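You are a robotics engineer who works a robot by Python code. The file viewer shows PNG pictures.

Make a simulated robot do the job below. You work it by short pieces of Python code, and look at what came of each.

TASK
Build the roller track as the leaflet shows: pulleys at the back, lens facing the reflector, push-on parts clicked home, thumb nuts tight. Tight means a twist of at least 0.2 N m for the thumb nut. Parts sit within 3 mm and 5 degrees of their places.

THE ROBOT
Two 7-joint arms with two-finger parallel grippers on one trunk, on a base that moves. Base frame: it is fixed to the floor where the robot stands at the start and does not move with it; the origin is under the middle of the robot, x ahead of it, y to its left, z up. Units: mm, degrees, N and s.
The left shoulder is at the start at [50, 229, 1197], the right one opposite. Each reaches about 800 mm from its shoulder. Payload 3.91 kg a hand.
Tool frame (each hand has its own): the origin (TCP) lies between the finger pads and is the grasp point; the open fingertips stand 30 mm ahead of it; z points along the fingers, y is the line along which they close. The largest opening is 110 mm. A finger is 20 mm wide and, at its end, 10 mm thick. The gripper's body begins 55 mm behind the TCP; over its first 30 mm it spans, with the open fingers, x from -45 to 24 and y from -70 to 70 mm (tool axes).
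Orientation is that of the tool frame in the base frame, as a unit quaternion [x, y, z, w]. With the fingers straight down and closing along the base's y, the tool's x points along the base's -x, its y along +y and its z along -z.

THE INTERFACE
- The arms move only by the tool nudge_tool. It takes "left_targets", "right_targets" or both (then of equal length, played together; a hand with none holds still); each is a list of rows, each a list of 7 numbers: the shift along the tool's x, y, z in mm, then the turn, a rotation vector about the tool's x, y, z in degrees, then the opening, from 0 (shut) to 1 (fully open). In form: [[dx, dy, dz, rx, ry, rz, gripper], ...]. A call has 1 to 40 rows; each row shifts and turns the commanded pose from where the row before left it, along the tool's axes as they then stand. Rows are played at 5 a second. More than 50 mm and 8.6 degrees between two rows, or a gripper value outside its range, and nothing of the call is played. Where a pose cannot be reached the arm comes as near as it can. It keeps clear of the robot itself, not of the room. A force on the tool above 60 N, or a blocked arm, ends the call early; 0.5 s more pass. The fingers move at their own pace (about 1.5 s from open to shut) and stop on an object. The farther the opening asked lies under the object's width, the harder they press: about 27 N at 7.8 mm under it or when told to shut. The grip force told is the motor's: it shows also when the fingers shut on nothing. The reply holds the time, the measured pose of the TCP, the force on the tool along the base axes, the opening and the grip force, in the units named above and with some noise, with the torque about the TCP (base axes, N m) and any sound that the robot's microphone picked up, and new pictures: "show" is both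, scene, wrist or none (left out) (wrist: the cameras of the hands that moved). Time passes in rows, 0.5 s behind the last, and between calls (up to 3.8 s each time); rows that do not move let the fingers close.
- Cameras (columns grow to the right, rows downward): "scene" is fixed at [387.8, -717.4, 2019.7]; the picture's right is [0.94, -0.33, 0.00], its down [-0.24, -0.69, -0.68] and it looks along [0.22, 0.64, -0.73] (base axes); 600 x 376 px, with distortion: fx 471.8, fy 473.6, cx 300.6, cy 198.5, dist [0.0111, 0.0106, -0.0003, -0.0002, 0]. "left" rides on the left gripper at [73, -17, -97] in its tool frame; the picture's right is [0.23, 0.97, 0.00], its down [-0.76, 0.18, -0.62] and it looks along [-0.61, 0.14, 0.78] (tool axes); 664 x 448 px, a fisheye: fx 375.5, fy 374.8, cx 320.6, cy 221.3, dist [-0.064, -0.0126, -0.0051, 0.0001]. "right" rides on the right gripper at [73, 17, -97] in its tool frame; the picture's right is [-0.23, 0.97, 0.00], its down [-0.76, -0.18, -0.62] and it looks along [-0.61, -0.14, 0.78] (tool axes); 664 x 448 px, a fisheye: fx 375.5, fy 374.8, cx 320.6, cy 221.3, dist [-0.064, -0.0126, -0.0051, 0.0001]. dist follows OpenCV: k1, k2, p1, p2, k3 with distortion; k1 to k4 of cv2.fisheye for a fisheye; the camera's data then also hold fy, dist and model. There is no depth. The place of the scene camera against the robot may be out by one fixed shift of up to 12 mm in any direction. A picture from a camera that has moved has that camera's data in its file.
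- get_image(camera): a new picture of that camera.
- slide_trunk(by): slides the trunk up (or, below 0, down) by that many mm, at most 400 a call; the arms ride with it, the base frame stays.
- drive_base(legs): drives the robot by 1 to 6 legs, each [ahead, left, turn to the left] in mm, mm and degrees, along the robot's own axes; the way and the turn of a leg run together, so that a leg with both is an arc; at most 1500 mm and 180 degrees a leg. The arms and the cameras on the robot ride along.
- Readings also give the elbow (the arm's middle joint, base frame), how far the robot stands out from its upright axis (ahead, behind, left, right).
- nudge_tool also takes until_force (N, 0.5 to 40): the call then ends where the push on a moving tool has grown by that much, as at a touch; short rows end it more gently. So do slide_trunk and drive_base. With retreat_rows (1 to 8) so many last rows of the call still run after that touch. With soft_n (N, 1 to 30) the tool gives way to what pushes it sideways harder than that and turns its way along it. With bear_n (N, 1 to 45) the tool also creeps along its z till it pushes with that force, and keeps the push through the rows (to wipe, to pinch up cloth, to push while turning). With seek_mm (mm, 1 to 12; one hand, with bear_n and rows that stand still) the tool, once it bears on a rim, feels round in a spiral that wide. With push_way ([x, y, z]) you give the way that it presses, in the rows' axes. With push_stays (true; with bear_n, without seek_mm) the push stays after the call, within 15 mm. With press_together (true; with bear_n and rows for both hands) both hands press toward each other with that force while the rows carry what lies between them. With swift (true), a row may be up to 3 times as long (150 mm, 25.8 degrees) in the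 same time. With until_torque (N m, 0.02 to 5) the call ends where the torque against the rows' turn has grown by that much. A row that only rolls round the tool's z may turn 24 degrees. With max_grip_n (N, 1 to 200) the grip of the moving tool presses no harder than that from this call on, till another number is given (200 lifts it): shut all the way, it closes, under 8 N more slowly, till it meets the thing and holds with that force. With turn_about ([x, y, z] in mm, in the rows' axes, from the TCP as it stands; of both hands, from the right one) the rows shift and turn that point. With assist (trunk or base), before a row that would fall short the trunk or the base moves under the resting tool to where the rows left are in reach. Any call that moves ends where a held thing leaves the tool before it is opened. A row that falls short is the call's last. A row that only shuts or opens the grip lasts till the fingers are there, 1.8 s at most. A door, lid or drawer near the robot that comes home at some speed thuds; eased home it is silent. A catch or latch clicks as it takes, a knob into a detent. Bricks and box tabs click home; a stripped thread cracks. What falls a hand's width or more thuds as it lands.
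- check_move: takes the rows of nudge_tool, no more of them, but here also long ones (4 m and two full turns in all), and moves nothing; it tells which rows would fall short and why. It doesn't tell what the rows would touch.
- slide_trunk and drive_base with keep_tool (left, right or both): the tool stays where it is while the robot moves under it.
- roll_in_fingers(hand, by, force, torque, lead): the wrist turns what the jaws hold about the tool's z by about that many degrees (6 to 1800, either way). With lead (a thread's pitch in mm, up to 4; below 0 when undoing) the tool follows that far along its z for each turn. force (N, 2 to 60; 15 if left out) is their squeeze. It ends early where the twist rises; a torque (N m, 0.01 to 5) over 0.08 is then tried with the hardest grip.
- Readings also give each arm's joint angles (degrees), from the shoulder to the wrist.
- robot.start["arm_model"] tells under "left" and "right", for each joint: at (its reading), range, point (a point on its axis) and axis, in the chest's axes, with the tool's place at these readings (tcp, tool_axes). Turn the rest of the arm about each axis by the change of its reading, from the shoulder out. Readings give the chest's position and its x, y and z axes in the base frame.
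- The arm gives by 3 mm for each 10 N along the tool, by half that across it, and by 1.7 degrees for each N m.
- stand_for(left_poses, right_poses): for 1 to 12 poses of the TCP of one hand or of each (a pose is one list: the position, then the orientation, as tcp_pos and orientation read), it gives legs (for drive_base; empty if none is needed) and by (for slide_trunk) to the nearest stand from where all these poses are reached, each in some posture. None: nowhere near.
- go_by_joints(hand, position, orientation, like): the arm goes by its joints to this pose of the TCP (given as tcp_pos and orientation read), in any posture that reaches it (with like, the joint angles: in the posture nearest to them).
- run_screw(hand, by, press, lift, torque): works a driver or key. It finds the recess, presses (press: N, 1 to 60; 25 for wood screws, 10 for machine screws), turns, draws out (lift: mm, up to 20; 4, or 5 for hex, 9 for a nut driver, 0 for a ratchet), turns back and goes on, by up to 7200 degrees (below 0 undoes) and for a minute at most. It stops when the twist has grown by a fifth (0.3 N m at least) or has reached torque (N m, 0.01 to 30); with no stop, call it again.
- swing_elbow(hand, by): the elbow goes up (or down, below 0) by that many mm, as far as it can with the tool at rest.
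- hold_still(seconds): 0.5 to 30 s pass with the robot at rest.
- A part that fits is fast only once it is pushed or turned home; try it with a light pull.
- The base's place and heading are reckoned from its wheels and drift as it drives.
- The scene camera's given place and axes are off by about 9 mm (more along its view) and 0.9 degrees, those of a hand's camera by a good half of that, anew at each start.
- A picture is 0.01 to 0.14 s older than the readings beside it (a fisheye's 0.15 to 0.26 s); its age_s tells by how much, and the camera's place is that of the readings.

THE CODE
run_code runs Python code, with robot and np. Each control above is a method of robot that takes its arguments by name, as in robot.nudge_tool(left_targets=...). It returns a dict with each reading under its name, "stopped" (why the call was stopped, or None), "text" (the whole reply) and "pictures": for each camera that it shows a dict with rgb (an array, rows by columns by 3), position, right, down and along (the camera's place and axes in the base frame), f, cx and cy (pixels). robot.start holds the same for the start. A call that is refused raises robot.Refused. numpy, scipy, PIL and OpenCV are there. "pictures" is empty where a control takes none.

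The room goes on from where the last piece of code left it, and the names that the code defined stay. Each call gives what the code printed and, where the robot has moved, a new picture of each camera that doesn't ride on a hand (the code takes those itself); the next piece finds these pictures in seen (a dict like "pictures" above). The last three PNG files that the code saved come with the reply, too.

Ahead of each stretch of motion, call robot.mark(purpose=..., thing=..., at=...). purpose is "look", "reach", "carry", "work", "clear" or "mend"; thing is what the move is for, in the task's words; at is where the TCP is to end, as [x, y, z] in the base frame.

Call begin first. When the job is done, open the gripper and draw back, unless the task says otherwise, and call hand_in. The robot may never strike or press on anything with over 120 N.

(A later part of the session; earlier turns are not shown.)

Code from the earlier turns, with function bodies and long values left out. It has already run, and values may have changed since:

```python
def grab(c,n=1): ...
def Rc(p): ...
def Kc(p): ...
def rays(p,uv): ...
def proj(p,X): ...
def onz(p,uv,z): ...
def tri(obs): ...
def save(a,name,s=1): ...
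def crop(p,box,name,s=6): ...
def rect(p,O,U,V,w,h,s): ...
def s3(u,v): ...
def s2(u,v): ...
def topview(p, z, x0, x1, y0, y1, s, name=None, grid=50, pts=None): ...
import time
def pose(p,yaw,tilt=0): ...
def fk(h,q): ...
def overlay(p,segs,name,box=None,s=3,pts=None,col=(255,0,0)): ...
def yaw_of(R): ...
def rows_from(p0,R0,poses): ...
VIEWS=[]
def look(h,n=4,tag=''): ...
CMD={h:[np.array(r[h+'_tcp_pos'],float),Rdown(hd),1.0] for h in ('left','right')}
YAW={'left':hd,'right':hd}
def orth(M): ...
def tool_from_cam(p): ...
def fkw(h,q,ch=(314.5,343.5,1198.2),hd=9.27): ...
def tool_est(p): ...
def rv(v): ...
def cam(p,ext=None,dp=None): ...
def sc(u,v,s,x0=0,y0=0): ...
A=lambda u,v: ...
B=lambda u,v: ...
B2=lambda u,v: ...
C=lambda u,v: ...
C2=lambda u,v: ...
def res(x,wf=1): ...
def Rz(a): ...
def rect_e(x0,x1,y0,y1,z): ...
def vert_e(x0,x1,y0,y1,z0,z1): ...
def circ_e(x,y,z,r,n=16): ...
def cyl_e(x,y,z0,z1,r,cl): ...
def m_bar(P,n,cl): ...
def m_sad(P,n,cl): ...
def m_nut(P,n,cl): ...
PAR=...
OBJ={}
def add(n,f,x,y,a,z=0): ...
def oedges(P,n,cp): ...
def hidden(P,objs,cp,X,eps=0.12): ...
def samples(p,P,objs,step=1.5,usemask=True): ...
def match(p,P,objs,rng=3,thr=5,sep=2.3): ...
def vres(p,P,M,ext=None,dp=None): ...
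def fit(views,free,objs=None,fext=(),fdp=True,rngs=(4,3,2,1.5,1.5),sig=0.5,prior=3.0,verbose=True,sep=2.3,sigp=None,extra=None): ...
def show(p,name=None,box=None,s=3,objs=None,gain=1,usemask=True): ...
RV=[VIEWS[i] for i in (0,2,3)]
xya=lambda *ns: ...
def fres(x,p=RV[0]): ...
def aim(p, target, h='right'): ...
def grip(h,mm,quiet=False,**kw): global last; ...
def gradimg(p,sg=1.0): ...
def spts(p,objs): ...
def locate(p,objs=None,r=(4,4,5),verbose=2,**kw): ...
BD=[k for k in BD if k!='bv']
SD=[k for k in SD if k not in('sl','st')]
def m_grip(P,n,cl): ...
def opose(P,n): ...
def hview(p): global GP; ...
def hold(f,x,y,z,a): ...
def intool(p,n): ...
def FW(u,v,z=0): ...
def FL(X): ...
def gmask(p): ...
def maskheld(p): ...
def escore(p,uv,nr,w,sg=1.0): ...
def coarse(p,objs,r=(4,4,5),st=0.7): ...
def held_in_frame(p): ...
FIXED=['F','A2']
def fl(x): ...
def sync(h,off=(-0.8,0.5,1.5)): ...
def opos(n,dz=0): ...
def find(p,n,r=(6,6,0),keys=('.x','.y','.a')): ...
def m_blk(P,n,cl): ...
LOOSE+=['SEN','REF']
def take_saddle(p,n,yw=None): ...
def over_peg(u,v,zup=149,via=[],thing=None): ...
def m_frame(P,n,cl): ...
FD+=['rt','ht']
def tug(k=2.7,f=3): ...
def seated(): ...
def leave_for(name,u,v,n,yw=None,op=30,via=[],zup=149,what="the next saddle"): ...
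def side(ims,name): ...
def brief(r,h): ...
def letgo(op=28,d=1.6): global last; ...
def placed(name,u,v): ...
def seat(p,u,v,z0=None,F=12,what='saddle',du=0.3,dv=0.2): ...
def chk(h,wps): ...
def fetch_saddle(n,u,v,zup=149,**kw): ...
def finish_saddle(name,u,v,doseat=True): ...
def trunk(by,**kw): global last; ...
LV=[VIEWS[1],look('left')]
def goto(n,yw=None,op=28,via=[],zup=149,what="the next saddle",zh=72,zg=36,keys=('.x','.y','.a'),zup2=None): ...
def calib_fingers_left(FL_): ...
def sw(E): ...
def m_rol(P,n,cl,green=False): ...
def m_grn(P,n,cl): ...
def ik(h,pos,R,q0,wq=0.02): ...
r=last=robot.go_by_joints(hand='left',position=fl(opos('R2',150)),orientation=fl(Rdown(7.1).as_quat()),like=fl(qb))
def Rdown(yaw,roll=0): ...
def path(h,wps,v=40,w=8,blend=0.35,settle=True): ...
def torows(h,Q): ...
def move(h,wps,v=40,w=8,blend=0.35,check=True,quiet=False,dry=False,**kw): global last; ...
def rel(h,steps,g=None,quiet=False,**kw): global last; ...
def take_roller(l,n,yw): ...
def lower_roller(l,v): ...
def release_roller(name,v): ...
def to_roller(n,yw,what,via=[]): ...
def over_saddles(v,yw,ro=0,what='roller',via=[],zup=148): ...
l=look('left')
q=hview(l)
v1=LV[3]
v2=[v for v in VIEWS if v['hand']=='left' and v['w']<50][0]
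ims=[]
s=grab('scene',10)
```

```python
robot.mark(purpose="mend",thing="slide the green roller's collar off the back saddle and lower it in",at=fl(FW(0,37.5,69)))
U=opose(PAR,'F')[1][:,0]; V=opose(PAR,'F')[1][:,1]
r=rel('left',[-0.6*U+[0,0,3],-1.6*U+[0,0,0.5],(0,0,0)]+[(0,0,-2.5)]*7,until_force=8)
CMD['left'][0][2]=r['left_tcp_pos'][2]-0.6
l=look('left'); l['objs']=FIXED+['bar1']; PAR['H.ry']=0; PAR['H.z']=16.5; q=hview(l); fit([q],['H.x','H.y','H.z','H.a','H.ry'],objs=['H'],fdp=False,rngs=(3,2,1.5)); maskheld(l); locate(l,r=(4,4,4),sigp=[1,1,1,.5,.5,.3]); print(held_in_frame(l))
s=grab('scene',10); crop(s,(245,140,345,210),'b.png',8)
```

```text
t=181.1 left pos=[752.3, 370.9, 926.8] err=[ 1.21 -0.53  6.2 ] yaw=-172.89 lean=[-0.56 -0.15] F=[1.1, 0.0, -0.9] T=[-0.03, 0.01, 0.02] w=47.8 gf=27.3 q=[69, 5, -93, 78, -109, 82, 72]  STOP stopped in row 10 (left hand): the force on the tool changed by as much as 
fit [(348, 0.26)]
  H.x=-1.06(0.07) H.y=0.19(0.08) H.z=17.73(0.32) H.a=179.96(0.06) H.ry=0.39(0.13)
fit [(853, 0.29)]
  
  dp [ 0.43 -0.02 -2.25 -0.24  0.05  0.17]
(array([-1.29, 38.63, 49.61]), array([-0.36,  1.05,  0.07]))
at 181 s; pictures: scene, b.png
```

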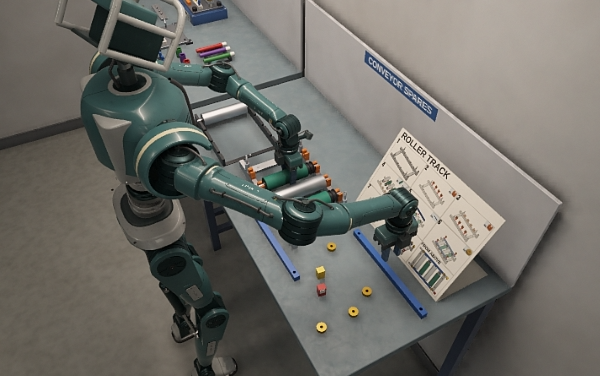

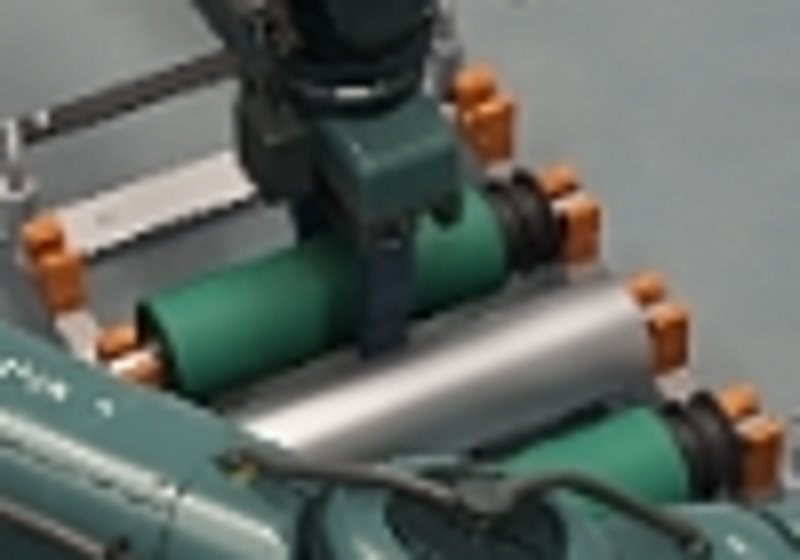

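```python
release_roller('G2',37.5)
l=to_roller('R4',187.1,"the last steel roller")
def m_rack(P,n,cl):
    E=[];Bx=[]
    for s in (1,-1):
        u0,u1=sorted((s*P['ki'],s*P['ko'])); vs=[-P['kl'],-116,-100,-44,-28,28,44,100,116,P['kl']]
        for v0,v1 in zip(vs[::2],vs[1::2]):
            E+=[((u,v0,P['kh']),(u,v1,P['kh'])) for u in (u0,u1)]
        E+=[((u0,v,P['kh']),(u1,v,P['kh'])) for v in (-P['kl'],P['kl'])]; Bx.append((u0,u1,-P['kl'],P['kl'],0,P['kh']))
    return E,Bx
PAR.update(ki=98,ko=110,kl=148,kh=32); m=(opos('R1')+opos('R4'))/2; add('K',m_rack,m[0],m[1],7.1)
for v in LV[:1]+LV[2:4]+[RV[0]]: v['objs']=v['objs']+['K']
fit(LV[:1]+LV[2:4]+[RV[0]],xya('K')+['ki','ko','kl','kh'],objs=['K'],fdp=False,rngs=(4,3,2,1.5))
print([( (opos(n)-opos('K'))@opose(PAR,'K')[1]) for n in ('R1','R2','R3','R4')])
l['objs']+=['K']; l['dp']=np.zeros(6); locate(l,['K','R4','F']); print(intool(l,'R4')); show(l,'a.png',s=2.2)
```

```text
t=181.6 left pos=[749.7, 371.7, 927.6] err=[-1.39  0.27  1.4 ] yaw=-172.89 lean=[-0.01  0.11] F=[-0.7, 0.7, -0.4] T=[-0.01, 0.05, 0.02] w=55.9 gf=0.0 q=[69, 5, -93, 79, -110, 82, 73]
t=185.3 left pos=[641.7, 818.1, 946.6] err=[ 0.49 -0.04  0.17] yaw=-172.89 lean=[-0.01  0.11] F=[0.5, 0.7, -0.3] T=[-0.03, 0.01, 0.02] w=55.9 gf=0.0 q=[67, 76, -89, 101, -100, 70, 25]
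fit [(526, 0.27)]
  
  dp [ 0.51  1.05  0.3   0.03 -0.01 -0.07]
[-1.66  1.53 61.05] [0.64 0.6  0.76]
fit [(429, 0.14), (335, 0.24), (319, 0.16), (155, 0.13)]
  K.x=653.57(0.05) K.y=710.27(0.13) K.a=7.12(0.02) ki=99.06(0.05) ko=109.17(0.05) kl=150.21(0.16) kh=34.05(0.10)
[array([   0.04, -107.89,   29.55]), array([ -0.47, -37.44,  30.58]), array([ 0.42, 35.11, 29.55]), array([  0.2 , 107.67,  29.69])]
fit [(854, 0.22)]
  
  dp [-0.08  1.13 -0.16 -0.12  0.1  -0.  ]
[-0.96  1.54 60.6 ]
at 185 s; pictures: scene, a.png
```

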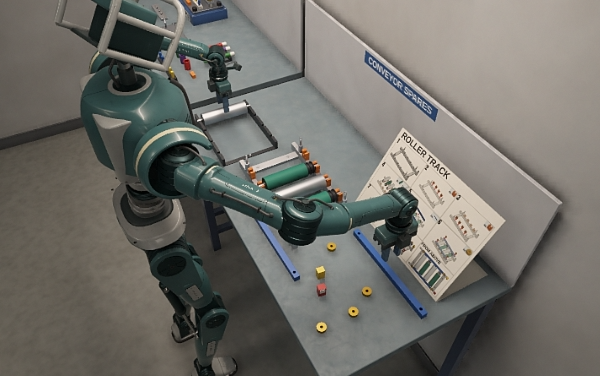

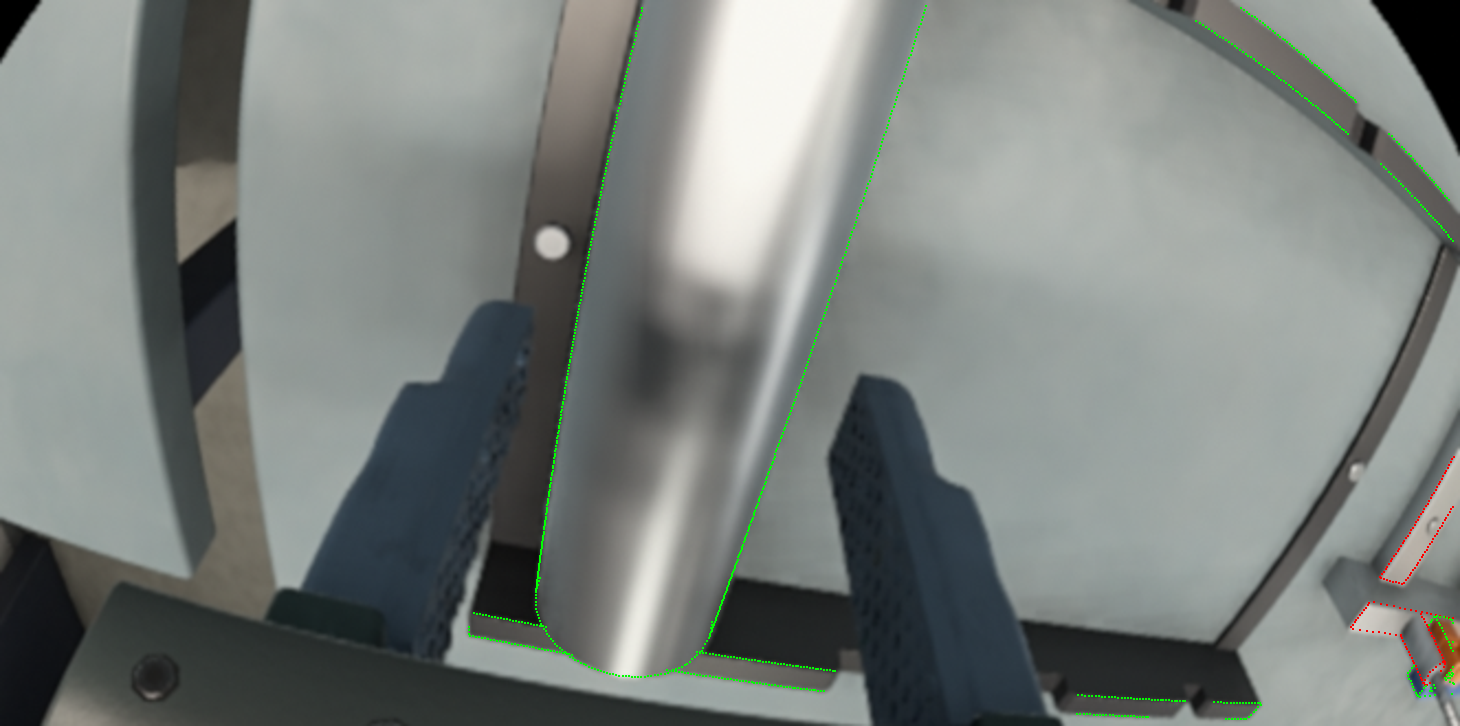

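```python
l2,q=take_roller(l,'R4',187.1)
l2['objs']=['K','R4','F']; locate(l2,r=(3,3,3)); t=intool(l2,'R4'); print(t); PAR['H.x']=t[0]; show(l2,'b.png',s=1.5)
OFFL=np.array([0.0,-1.5,2.5])
l=over_saddles(112.5,187.2,0,'steel roller'); side([show(l,None,s=1.4),show(hview(l),None,s=1.4,objs=['H'])],'a.png')
```

```text
t=187.6 left pos=[640.6, 817.2, 903.4] err=[ 0.24  0.74 -0.43] yaw=-172.89 lean=[-0.01  0.23] F=[-0.6, -0.2, -0.9] T=[0.04, -0.02, 0.0] w=47.8 gf=27.4 q=[62, 73, -91, 97, -102, 64, 25]
fit [(346, 0.2)]
  H.y=-0.05(0.06) H.z=15.28(0.28) H.a=-180.08(0.11)
fit [(363, 0.38)]
  
  dp [ 0.11  0.18 -0.66  0.05  0.05  0.14]
[ 0.27 -0.04 16.34]
t=191.4 left pos=[741.4, 445.5, 947.9] err=[-1.03  0.5  -0.32] yaw=-172.89 lean=[-0.01  0.23] F=[0.7, 0.2, -3.3] T=[0.03, 0.0, -0.01] w=47.8 gf=26.6 q=[71, 19, -91, 91, -109, 83, 71]
fit [(343, 0.17)]
  H.y=-0.06(0.07) H.z=15.10(0.26) H.a=-180.07(0.10) H.ry=-0.18(0.37)
fit [(1069, 0.35)]
  
  dp [ 1.72 -1.15 -2.24 -0.09  0.31  0.19]
(array([  0.12, 113.01,  73.39]), array([0.18, 0.09, 0.09])) offset [ 0.14 -1.03 -3.29]
at 191 s; pictures: scene, b.png, a.png
```

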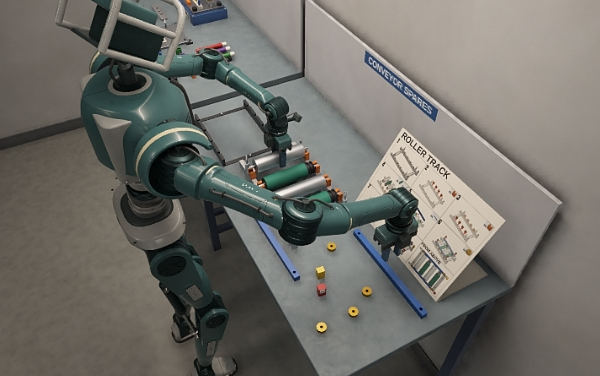

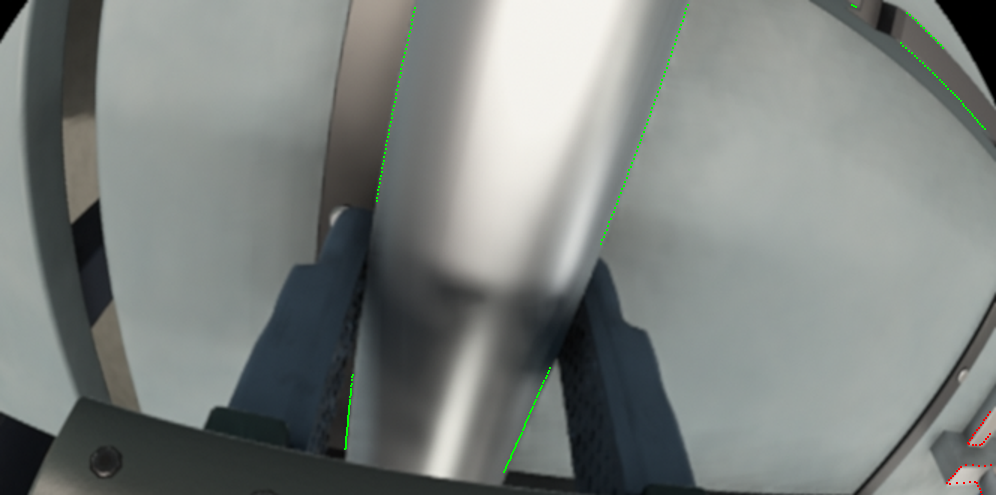

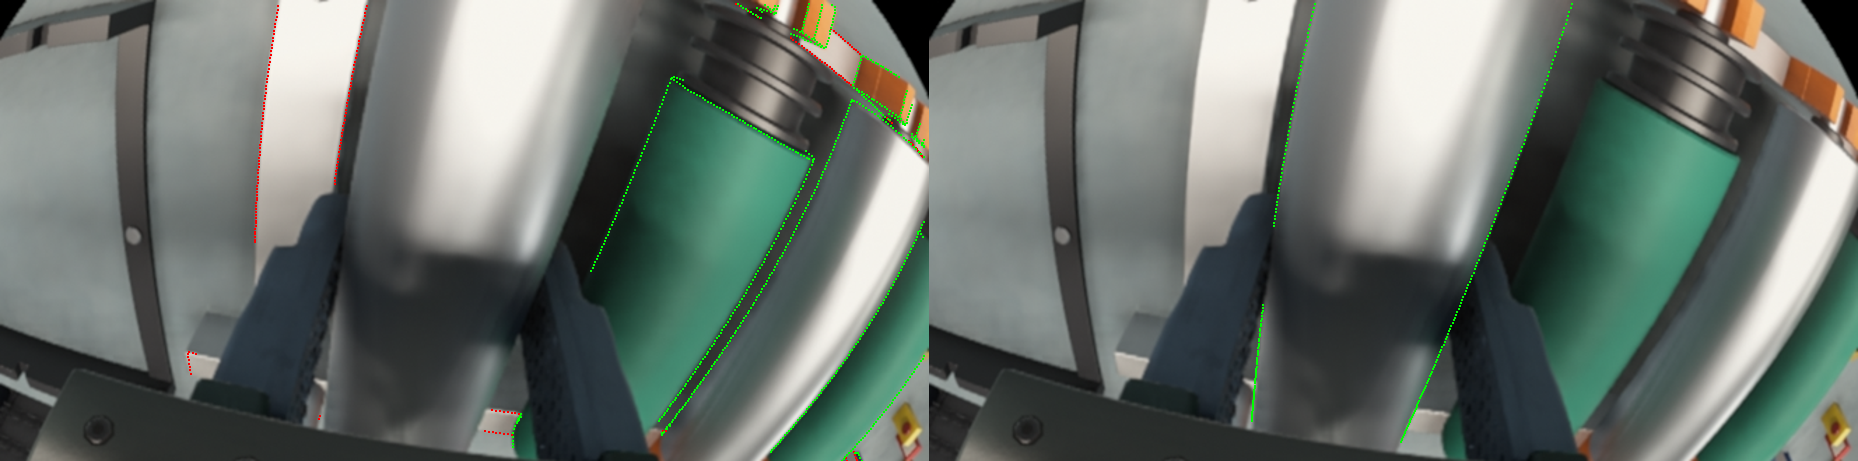

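```python
assert lower_roller(l,112.5)
release_roller('G1',112.5)
robot.mark(purpose="clear",thing="draw the left hand back from the rollers",at=fl(FW(0,390,250)))
c=CMD['left'][0]
move('left',[(c+[0,0,85],YAW['left'],56),(FW(0,390,250),262,56)],blend=.4)
l=look('left'); l['objs']=FIXED+['bar1','K']; LV.append(l); locate(l,['F','K']); show(l,'a.png',s=2.6)
```

```text
t=193.7 left pos=[741.3, 444.2, 924.6] err=[-1.07 -0.28  5.47] yaw=-173.00 lean=[-0.01  0.23] F=[-0.6, 1.0, -2.5] T=[0.02, -0.04, -0.03] w=47.8 gf=26.8 q=[69, 18, -92, 88, -110, 81, 70]  STOP stopped in row 9 (left hand): the force on the tool changed by as much as w
sunk 23.3 of 22.1
t=194.3 left pos=[741.9, 443.2, 926.5] err=[-0.47 -1.28  2.5 ] yaw=-173.00 lean=[-0.01  0.11] F=[0.6, 1.2, 0.5] T=[0.01, -0.03, 0.02] w=55.9 gf=0.0 q=[69, 18, -92, 88, -110, 81, 70]
t=197.4 left pos=[707.2, 718.6, 1106.2] err=[-1.1  -0.35 -0.24] yaw=-98.19 lean=[0.25 0.06] F=[0.4, 0.2, 0.0] T=[-0.04, -0.01, 0.0] w=55.9 gf=0.1 q=[81, 62, -75, 105, -93, 98, 115]
fit [(606, 0.24)]
  
  dp [ 0.03 -2.58 -1.39 -0.23 -0.01 -0.09]
at 197 s; pictures: scene, a.png
```

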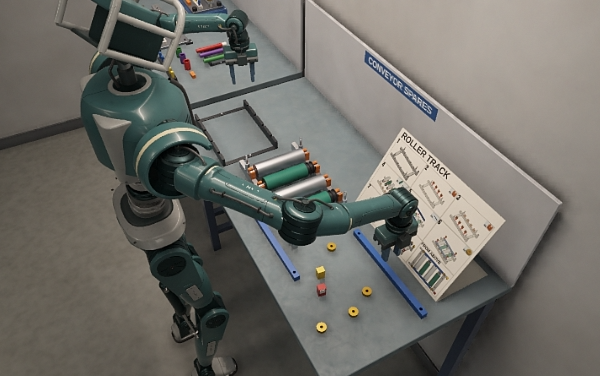

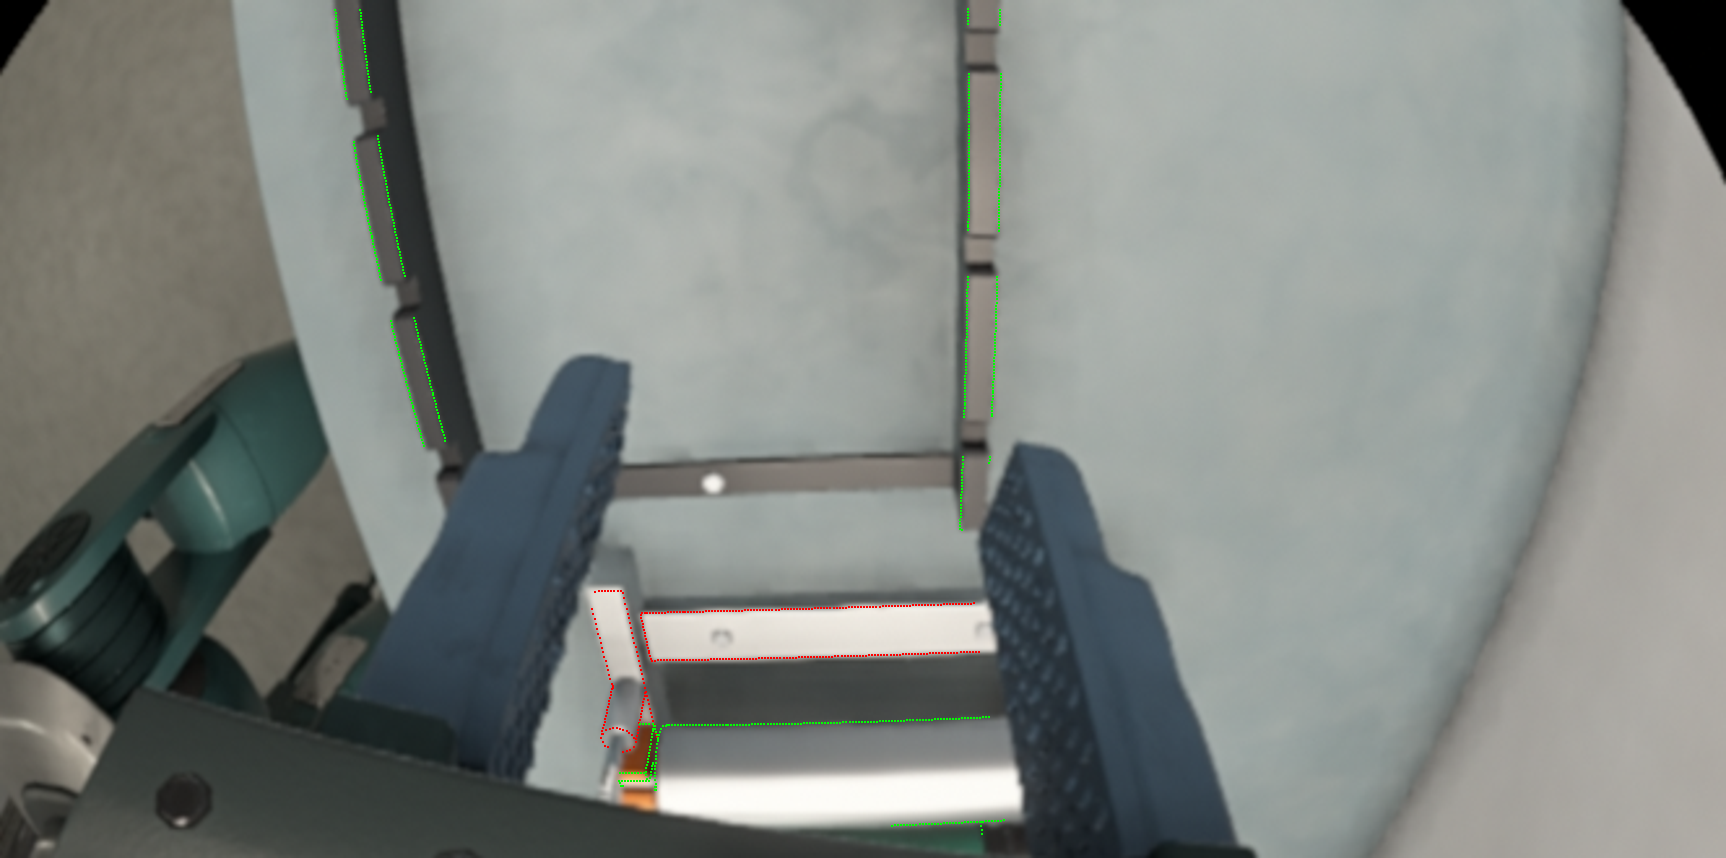

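```python
NUTS=['N1','N2','N3','N4']; SAD=['A1','A2','A3','A4','B1','B2','B3']
RV=[v for i,v in enumerate(RV) if not any(v is w for w in RV[:i])]
for v in RV[5:]:
    if v['w']>20: locate(v,r=(3,3,2),verbose=0)
t0=time.time()
allfree=xya('F','bar1','bar2',*['S%d'%i for i in range(1,9)],'SEN','REF',*SAD)+[n+'.z' for n in SAD]+[n+s for n in NUTS for s in('.x','.y')]+['zt','nh','nr','ni','D','pit','bv','yw','yt','yh','rw','rt_','rh']+FD+BD+SD
fit(RV,allfree,fext=('right',),rngs=(4,3,2,1.5),verbose=2); print(time.time()-t0)
for n in SAD: print(n,FL(opos(n)),round(PAR[n+'.a']-PAR['F.a'],2))
```

```text
fit [(2093, 0.16), (2070, 0.14), (1229, 0.17), (750, 0.19), (706, 0.22), (536, 0.2), (1151, 0.13), (831, 0.19), (790, 0.23), (1104, 0.15), (564, 0.23), (1140, 0.19), (763, 0.15), (863, 0.25), (313, 0.23), (879, 0.21), (1634, 0.15), (733, 0.18), (1210, 0.14), (890, 0.15), (1049, 0.13), (1175, 0.13), (573, 0.14)]
  F.x=756.35(0.17) F.y=332.21(0.21) F.a=7.09(0.03) bar1.x=619.62(0.23) bar1.y=168.17(0.24) bar1.a=8.09(0.04) bar2.x=898.97(0.32) bar2.y=-65.55(0.27) bar2.a=8.13(0.04) S1.x=936.49(0.19) S1.y=312.27(0.24) S1.a=-10.60(0.12) S2.x=586.35(0.28) S2.y=68.54(0.25) S2.a=9.84(0.16) S3.x=613.46(0.31) S3.y=-23.01(0.26) S3.a=-59.62(0.19) S4.x=711.65(0.26) S4.y=66.47(0.23) S4.a=-57.25(0.19) S5.x=836.38(0.28) S5.y=18.79(0.25) S5.a=43.42(0.20) S6.x=835.58(0.38) S6.y=-210.44(0.30) S6.a=21.24(0.22) S7.x=781.04(0.38) S7.y=-219.96(0.30) S7.a=35.92(0.15) S8.x=637.01(0.40) S8.y=-240.96(0.34) S8.a=-30.29(0.15) SEN.x=710.58(0.29) SEN.y=-8.17(0.25) SEN.a=0.92(0.19) REF.x=691.58(0.31) REF.y=-62.01(0.26) REF.a=-4.01(0.21) A1.x=845.69(0.15) A1.y=456.51(0.23) A1.a=7.13(0.19) A2.x=855.10(0.17) A2.y=382.21(0.23) A2.a=6.77(0.25) A3.x=864.11(0.21) A3.y=307.78(0.24) A3.a=7.05(0.30) A4.x=873.49(0.32) A4.y=233.28(0.26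) A4.a=6.58(0.34) B1.x=638.98(0.27) B1.y=430.71(0.26) B1.a=6.83(0.53) B2.x=648.54(0.28) B2.y=356.44(0.25) B2.a=6.88(0.58) B3.x=657.79(0.27) B3.y=281.80(0.27) B3.a=6.51(0.50) A1.z=30.33(0.15) A2.z=30.40(0.13) A3.z=30.60(0.14) A4.z=30.41(0.20) B1.z=28.92(0.78) B2.z=29.56(0.82) B3.z=29.69(0.71) N1.x=780.37(0.26) N1.y=71.09(0.24) N2.x=810.50(0.34) N2.y=-108.70(0.29) N3.x=747.52(0.35) N3.y=-153.48(0.29) N4.x=649.05(0.37) N4.y=-165.27(0.31) zt=856.78(0.74) nh=14.65(0.08) nr=13.27(0.02) ni=4.15(0.03) D=104.02(0.04) pit=75.09(0.03) bv=150.12(0.07) yw=21.82(0.07) yt=17.90(0.07) yh=33.38(0.09) rw=21.72(0.07) rt_=17.74(0.06) rh=33.28(0.08) wr=15.67(0.05) hr=29.27(0.08) vp=-200.90(0.06) lp=16.94(0.07) hp=65.27(0.10) qu=7.33(0.13) qv=10.07(0.17) vc=165.17(0.04) wc=29.53(0.05) hc=10.97(0.09) gu=7.28(0.05) gv=13.55(0.07) gh=10.52(0.04) hs=61.14(0.10) rs=7.78(0.01) rt=3.10(0.02) ht=95.68(0.11) bw=17.80(0.06) bl=335.90(0.14) bh=19.41(0.07) br=4.61(0.02) sh=30.90(0.05) sg=10.88(0.04) sf=16.38(0.06) sc=2.88(0.03) sc2=3.08(0.04)
  ext right [-0.49  0.71 -6.71 -0.25  0.24 -0.05] [0.26 0.19 0.7  0.02 0.03 0.04]
  dp [-0.25  0.64  0.34 -0.1   0.04 -0.15]
  dp [-0.21  0.33 -0.31  0.1   0.16  0.09]
  dp [-1.28 -0.62  0.46  0.04 -0.05  0.65]
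  dp [-0.09 -1.2   2.48  0.01 -0.    0.43]
  dp [ 0.44  1.11 -0.14  0.01  0.07 -0.04]
  dp [ 0.73  0.33  0.42  0.04 -0.03 -0.03]
  dp [-0.31 -0.2  -0.59 -0.05  0.04 -0.09]
  dp [ 0.15  1.73 -0.07  0.   -0.09 -0.09]
  dp [ 1.04  0.62 -0.22 -0.07 -0.09 -0.02]
  dp [-0.26 -0.74 -1.22  0.03  0.02 -0.1 ]
  dp [ 0.35 -0.73 -0.    0.04 -0.07 -0.07]
  dp [ 0.6   0.67  0.73  0.01  0.02 -0.02]
  dp [-1.2  -0.94 -1.46  0.02  0.   -0.09]
  dp [ 0.29 -0.03  0.64  0.04  0.03 -0.  ]
  dp [ 0.51 -1.89  0.67 -0.03 -0.   -0.17]
  dp [ 0.02  0.41  0.52 -0.11  0.15 -0.15]
  dp [ 0.94  0.24 -1.57  0.    0.1  -0.17]
  dp [ 0.47 -0.05  0.82 -0.03  0.   -0.01]
  dp [ 0.73 -1.95 -0.71 -0.04  0.1  -0.06]
  dp [-0.22 -0.12  0.17  0.02 -0.02 -0.07]
  dp [ 0.17  0.06 -0.33 -0.05 -0.01 -0.07]
  dp [ 0.74 -0.71 -0.89  0.02 -0.03 -0.05]
  dp [-0.11  0.56  0.25 -0.   -0.01 -0.04]
15.053332328796387
A1 [104.01 112.32  30.33] 0.04
A2 [104.17  37.41  30.4 ] -0.32
A3 [103.92 -37.56  30.6 ] -0.05
A4 [ 104.03 -112.65   30.41] -0.52
B1 [-104.3   112.24   28.92] -0.27
B2 [-103.99   37.36   29.56] -0.21
B3 [-104.03  -37.86   29.69] -0.58
at 197 s; pictures: none, as the robot has not moved
```

```python
PAR.update(D=104,pit=75)
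for n,(u,v) in dict(A1=(104,112.5),A2=(104,37.5),A3=(104,-37.5),A4=(104,-112.5),B1=(-104,112.5),B2=(-104,37.5),B3=(-104,-37.5),B4=(-104,-112.5)).items(): add(n,m_sad,*FW(u,v-0.1)[:2],PAR['F.a'],30.2)
for n,v in dict(G1=112.5,G2=37.5,G3=-37.5,G4=-112.5).items(): add(n,OBJ[n],*FW(0,v)[:2],PAR['F.a'],51.3)
GS=['G1','G2','G3','G4']; RIG=[n for n in FIXED if n not in GS]
brief(last,'right'); pb2=look('right'); pb2['objs']=FIXED+LOOSE; locate(pb2,r=(3,3,3)); print(intool(pb2,'bar2'))
robot.mark(purpose="reach",thing="the back hold-down bar",at=fl(opos('bar2',35)))
yw=PAR['bar2.a']-90-0.15
move('right',[(aim(pb2,opos('bar2',35.5))+Rdown(yw).apply([0,.3,0]),yw,32)],v=30)
r=grip('right',0)
p2=look('right'); p2['objs']=FIXED+LOOSE; locate(p2,NUTS+['SEN','REF','F','bar1'],r=(3,3,3)); t=intool(p2,'bar2'); print(t)
hold(m_bar,t[0],-0.3,t[2],90.2); q=hview(p2); fit([q],['H.y','H.a'],objs=['H'],fdp=False,rngs=(4,3,2,1.5))
side([show(p2,None,s=1.9),show(q,None,(220,0,420,330),s=1.9,objs=['H'])],'a.png')
```

```text
t=197.4 right pos=[899.1, -63.6, 967.3] err=[0.41 2.6  1.86] yaw=-81.97 lean=[ 0.26 -0.23] F=[0.1, -0.6, 0.3] T=[-0.01, 0.01, 0.01] w=30.7 gf=0.1 q=[80, 59, -98, 61, -87, 73, -86]
fit [(572, 0.13)]
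  
  dp [ 0.11  0.19 -0.61 -0.04 -0.04 -0.02]
[ -1.72  -0.76 110.52]
t=198.9 right pos=[899.8, -65.0, 892.5] err=[1.   3.52 2.07] yaw=-81.97 lean=[ 0.17 -0.15] F=[0.0, 0.1, 0.6] T=[-0.01, -0.01, 0.0] w=30.7 gf=0.0 q=[70, 53, -97, 51, -85, 65, -91]
t=199.7 right pos=[899.7, -65.0, 892.4] err=[0.9  3.52 1.97] yaw=-81.97 lean=[ 0.17 -0.15] F=[0.6, -0.9, -0.2] T=[-0.03, 0.04, 0.01] w=17.6 gf=27.2 q=[70, 53, -97, 51, -85, 65, -91]
fit [(170, 0.12)]
  
  dp [ 0.19 -0.32 -0.09 -0.01  0.    0.01]
[ 0.31 -1.12 35.62]
fit [(207, 0.24)]
  H.y=-0.60(0.19) H.a=90.03(0.26)
at 200 s; pictures: scene, a.png
```

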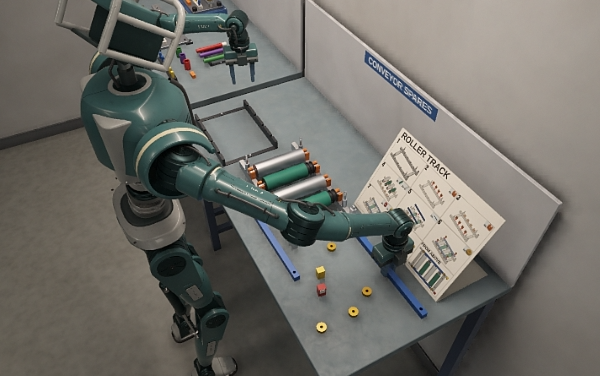

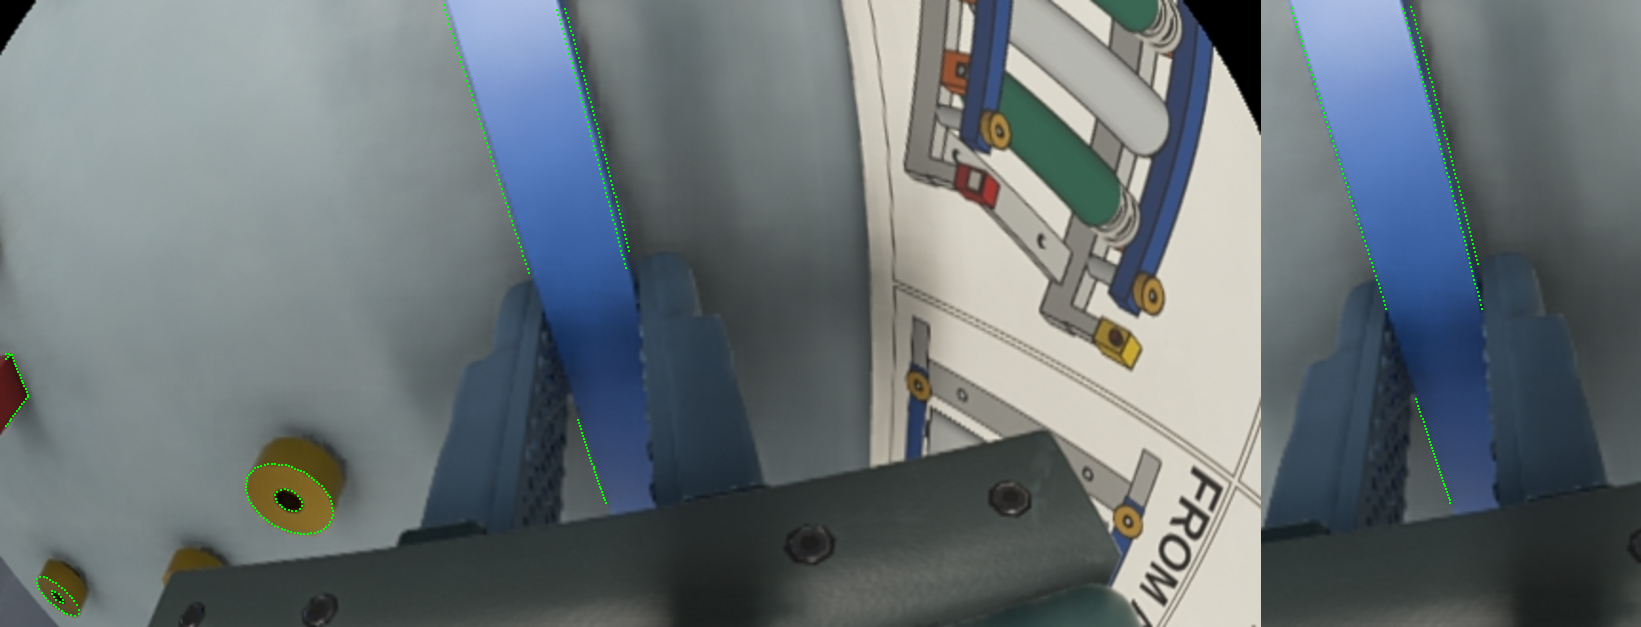

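```python
LOOSE.remove('bar2')
def m_barH(P,n,cl):
    b=(-P['bw']/2,P['bw']/2,-P['bl']/2,P['bl']/2); E=[]
    for y in np.arange(-160,160,20.): E+=[((x,y,P['bh']),(x,y+20,P['bh'])) for x in b[:2]]
    return E,[b+(0,P['bh'])]
OBJ['H']=m_barH
def bar_state(p):
    p['objs']=FIXED+LOOSE; q=hview(p); fit([q],['H.y','H.a'],objs=['H'],fdp=False,rngs=(3,2,1.5))
    maskheld(p); locate(p,RIG+['bar1']*('bar1' in LOOSE),r=(3,3,3)); print('rigid only',held_in_frame(p))
    fit([p],[],objs=FIXED,rngs=(2,1.5),verbose=2); print('with rollers',held_in_frame(p))
    o,R=opose(PAR,'H'); print('holes',FL(o+R@[0,150,0]),FL(o+R@[0,-150,0]))
def over_studs(u,off,zup=160,via=[]):
    yw=PAR['F.a']-90-(PAR['H.a']-90)+0.05; T=lambda z:FW(u,0,z)-Rdown(yw).apply([PAR['H.x'],PAR['H.y'],PAR['H.z']])
    robot.mark(purpose="carry",thing="hold-down bar onto the %s studs"%('back' if u>0 else 'front'),at=fl(T(61.3)))
    c=CMD['right'][0]
    move('right',[([c[0],c[1],PAR['zt']+zup],YAW['right'],0)]+via+[(T(125)-off,yw,0),(T(103)-off,yw,0)],blend=.45,v=35)
    p=look('right'); bar_state(p); return p
p=over_studs(104,np.array([1.0,2.0,2.0])); show(p,'a.png',s=2.4)
```

```text
t=204.0 right pos=[860.3, 347.5, 993.0] err=[ 1.12  4.68 -0.4 ] yaw=-82.94 lean=[0.16 0.01] F=[-0.9, 0.8, -1.4] T=[-0.01, -0.02, 0.02] w=17.6 gf=26.9 q=[83, 19, -97, 72, -93, 79, -34]
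fit [(259, 0.24)]
  H.y=-0.60(0.03) H.a=90.12(0.04)
fit [(335, 0.18)]
  
  dp [-0.44 -0.22 -1.15 -0.1  -0.05  0.1 ]
rigid only (array([103.63,   2.  ,  99.56]), array([-0.15, -0.17,  0.07]))
fit [(991, 0.35)]
  
  dp [-0.51 -0.48 -0.33 -0.05 -0.17  0.02]
with rollers (array([103.61,   1.78, 100.37]), array([-0.12, -0.29, -0.01]))
holes [103.64 151.78 100.07] [ 103.58 -148.22  100.68]
at 204 s; pictures: scene, a.png
```

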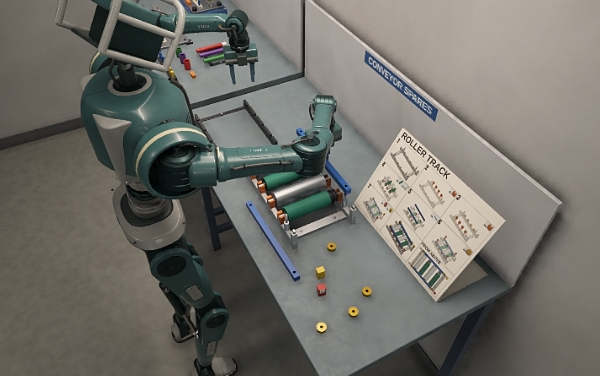

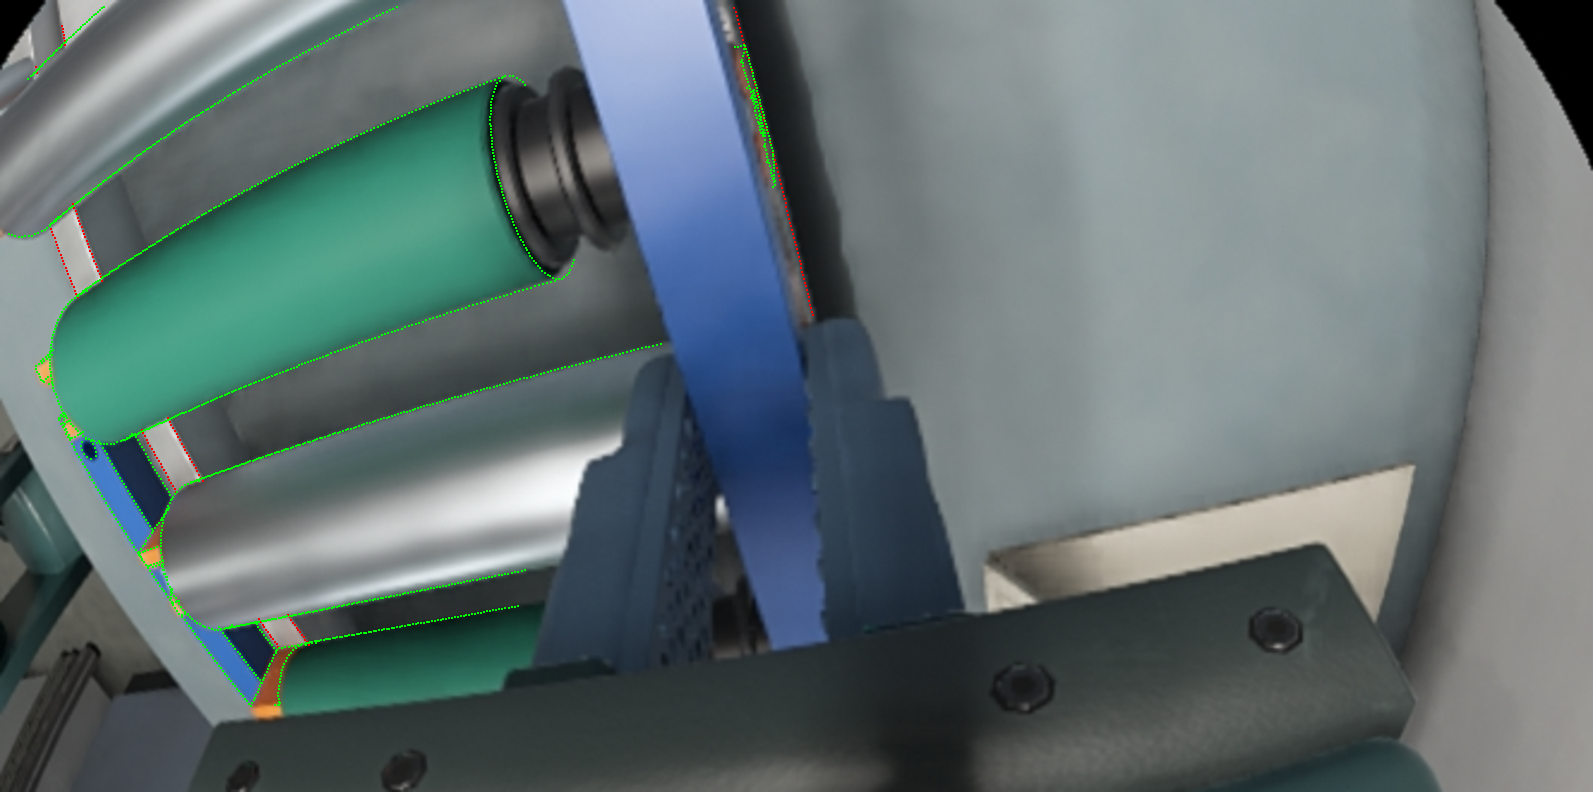

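```python
r=rel('right',[0.4*U-1.9*V+[0,0,-2],(0,0,0),(0,0,0)])
p=look('right'); bar_state(p)
```

```text
t=204.7 right pos=[861.7, 343.6, 990.8] err=[ 1.88  2.61 -0.6 ] yaw=-82.94 lean=[0.16 0.01] F=[-0.3, -0.1, -1.5] T=[0.01, 0.02, 0.01] w=17.6 gf=27.2 q=[83, 19, -97, 72, -93, 79, -34]
fit [(259, 0.22)]
  H.y=-0.59(0.03) H.a=90.12(0.04)
fit [(337, 0.19)]
  
  dp [-1.12  0.12 -1.3  -0.07 -0.04  0.12]
rigid only (array([104.03,  -0.83,  96.73]), array([-0.08, -0.15,  0.08]))
fit [(1003, 0.29)]
  
  dp [-1.48 -0.07 -0.22  0.02 -0.25  0.07]
with rollers (array([103.78,  -0.93,  97.81]), array([-0.01, -0.37,  0.03]))
holes [103.7  149.07  97.79] [ 103.86 -150.93   97.83]
at 205 s; pictures: scene
```

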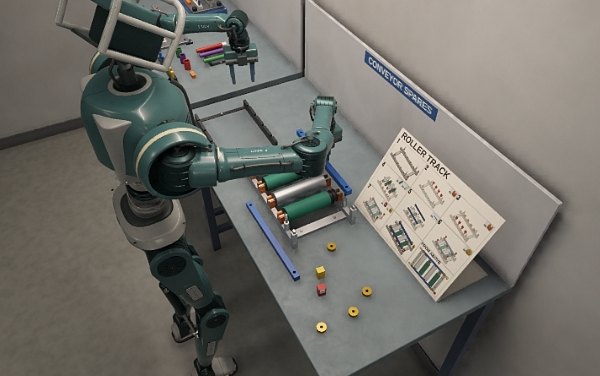

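```python
def lower_bar(p,u,gain=0.8):
    e,_=held_in_frame(p); d=(FW(u,0,e[2])-FW(*e))*gain; hgt=e[2]-61.3; zs=last['right_tcp_pos'][2]; n1=int(np.ceil((e[2]-91)/2))
    r=rel('right',[d+[0,0,-0.7]]+[(0,0,-2)]*n1+[(0,0,-4.5)]*6+[(0,0,-2)]*4,until_force=5)
    sunk=zs-r['right_tcp_pos'][2]; print('sunk %.1f of %.1f'%(sunk,hgt)); CMD['right'][0][2]=r['right_tcp_pos'][2]-1.5
    return abs(sunk-hgt)<2.5
print(lower_bar(p,104))
p=look('right'); bar_state(p)
s=grab('scene',10); crop(s,(240,115,370,250),'b.png',7)
```

```text
t=206.7 right pos=[862.5, 344.6, 981.5] err=[ 2.6   2.85 33.8 ] yaw=-83.19 lean=[-0.11  0.56] F=[-0.4, -1.3, 0.4] T=[0.26, 0.06, 0.04] w=17.6 gf=27.1 q=[82, 19, -97, 71, -94, 78, -35]  STOP stopped in row 8 (right hand): the force on the tool changed by as much as 
sunk 9.3 of 36.5
False
fit [(250, 0.28)]
  H.y=-0.59(0.03) H.a=90.36(0.04)
fit [(264, 0.18)]
  
  dp [-0.72  0.09 -1.11 -0.02 -0.    0.02]
rigid only (array([105.4,   0.1,  88. ]), array([0.58, 0.03, 0.08]))
fit [(988, 0.3)]
  
  dp [-0.6  -0.42 -0.99  0.14 -0.   -0.05]
with rollers (array([105.47,  -0.32,  88.12]), array([0.74, 0.01, 0.01]))
holes [105.43 149.67  90.06] [ 105.5  -150.31   86.18]
at 207 s; pictures: scene, b.png
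```

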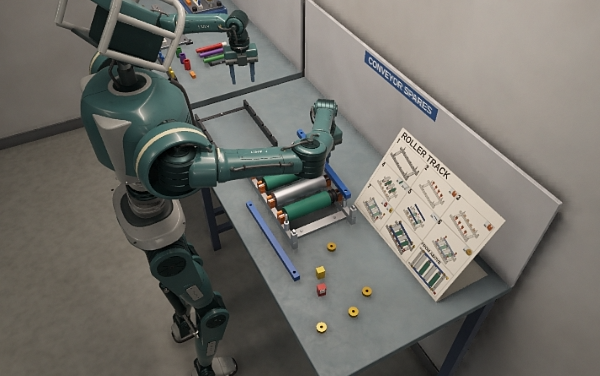

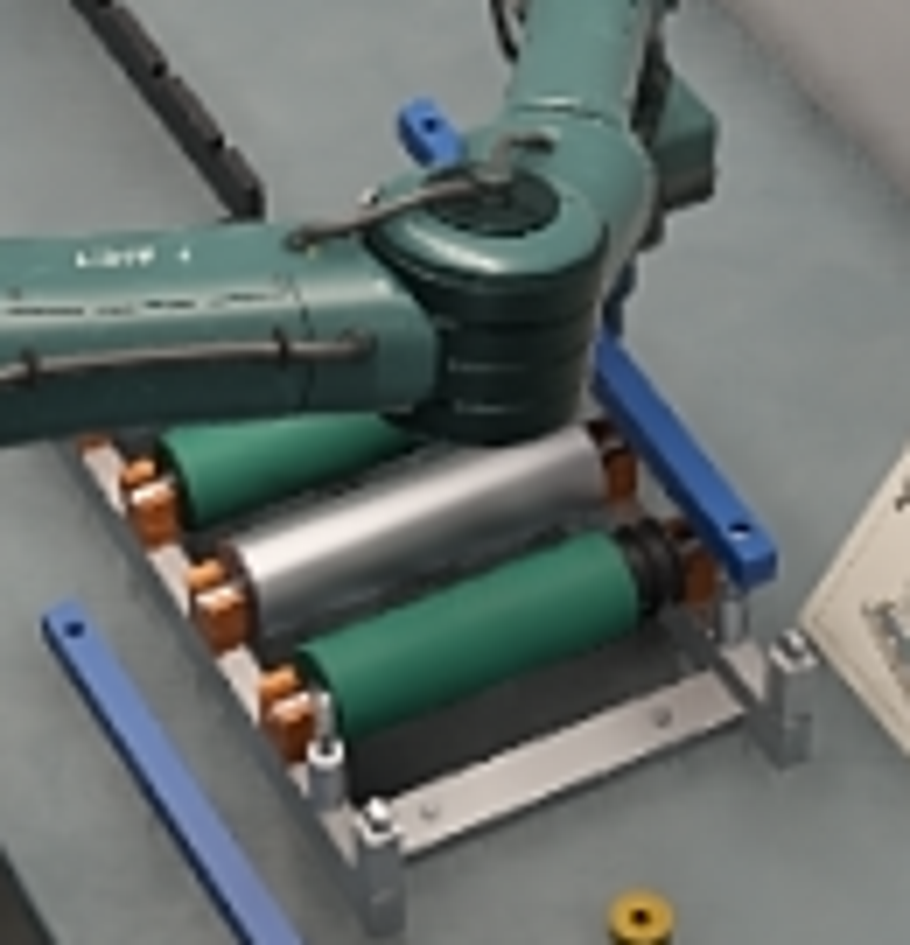

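```python
q=hview(p)
for rx in (0,1,2,3):
    PAR['H.rx']=rx; fit([q],['H.y','H.a'],objs=['H'],fdp=False,rngs=(2,1.5)); o,R=opose(PAR,'H'); print(rx,'holes',FL(o+R@[0,150,0]),FL(o+R@[0,-150,0]))
fit([q],['H.y','H.a','H.rx'],objs=['H'],fdp=False,rngs=(2,1.5))
keep={k:PAR[k] for k in PAR if k.startswith('H.')}
q0=hview(VIEWS[-2]); fit([q0],['H.y','H.a','H.rx'],objs=['H'],fdp=False,rngs=(2,1.5)); PAR.update(keep)
```

```text
fit [(250, 0.28)]
  H.y=-0.59(0.03) H.a=90.36(0.04)
0 holes [105.42 149.67  90.06] [ 105.51 -150.31   86.18]
fit [(250, 0.19)]
  H.y=-0.61(0.03) H.a=90.15(0.04)
1 holes [105.95 149.61  92.68] [ 104.94 -150.25   83.56]
fit [(248, 0.14)]
  H.y=-0.63(0.03) H.a=89.97(0.04)
2 holes [106.4  149.51  95.29] [ 104.45 -150.15   80.94]
fit [(250, 0.23)]
  H.y=-0.64(0.03) H.a=89.80(0.04)
3 holes [106.83 149.35  97.91] [ 103.99 -149.99   78.33]
fit [(249, 0.14)]
  H.y=-0.62(0.03) H.a=90.02(0.07) H.rx=1.74(0.31)
fit [(256, 0.14)]
  H.y=-0.57(0.03) H.a=90.30(0.07) H.rx=-0.99(0.34)
at 207 s; pictures: none, as the robot has not moved
```

```python
robot.mark(purpose="mend",thing="bring the back bar's left hole over its stud and lower it",at=fl(FW(104,0,97)))
r=rel('right',[np.r_[-0.7*U+[0,0,0.8],0.18],np.r_[-0.7*U,0.17],(0,0,0)]+[(0,0,-2)]*3+[(0,0,-4)]*4+[(0,0,-2)]*5,until_force=7)
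CMD['right'][0][2]=r['right_tcp_pos'][2]-1.5
p=look('right'); q=hview(p); PAR['H.rx']=0; fit([q],['H.y','H.a','H.rx'],objs=['H'],fdp=False,rngs=(3,2,1.5)); bar_state(p)
s=grab('scene',10); crop(s,(240,115,370,250),'b.png',7)
```

```text
t=210.4 right pos=[858.9, 346.8, 955.0] err=[0.39 5.22 6.2 ] yaw=-82.78 lean=[ 0.29 -0.71] F=[-1.3, 0.4, 0.2] T=[-0.02, 0.02, -0.05] w=17.6 gf=26.7 q=[80, 17, -99, 69, -96, 76, -35]  STOP stopped in row 15 (right hand): the force on the tool changed by as much as
fit [(258, 0.14)]
  H.y=-0.56(0.03) H.a=90.11(0.07) H.rx=0.25(0.33)
fit [(258, 0.14)]
  H.y=-0.57(0.03) H.a=90.11(0.04)
fit [(198, 0.15)]
  
  dp [-1.5  -0.74 -1.74  0.01 -0.08  0.1 ]
rigid only (array([102.03,   0.31,  61.12]), array([-0.43, -0.24,  0.35]))
fit [(798, 0.32)]
  
  dp [-1.63 -0.66 -1.08  0.16 -0.26  0.22]
with rollers (array([102.03,   0.49,  61.78]), array([-0.3 , -0.44,  0.47]))
holes [100.81 150.48  60.99] [ 103.26 -149.5    62.56]
at 210 s; pictures: scene, b.png
```

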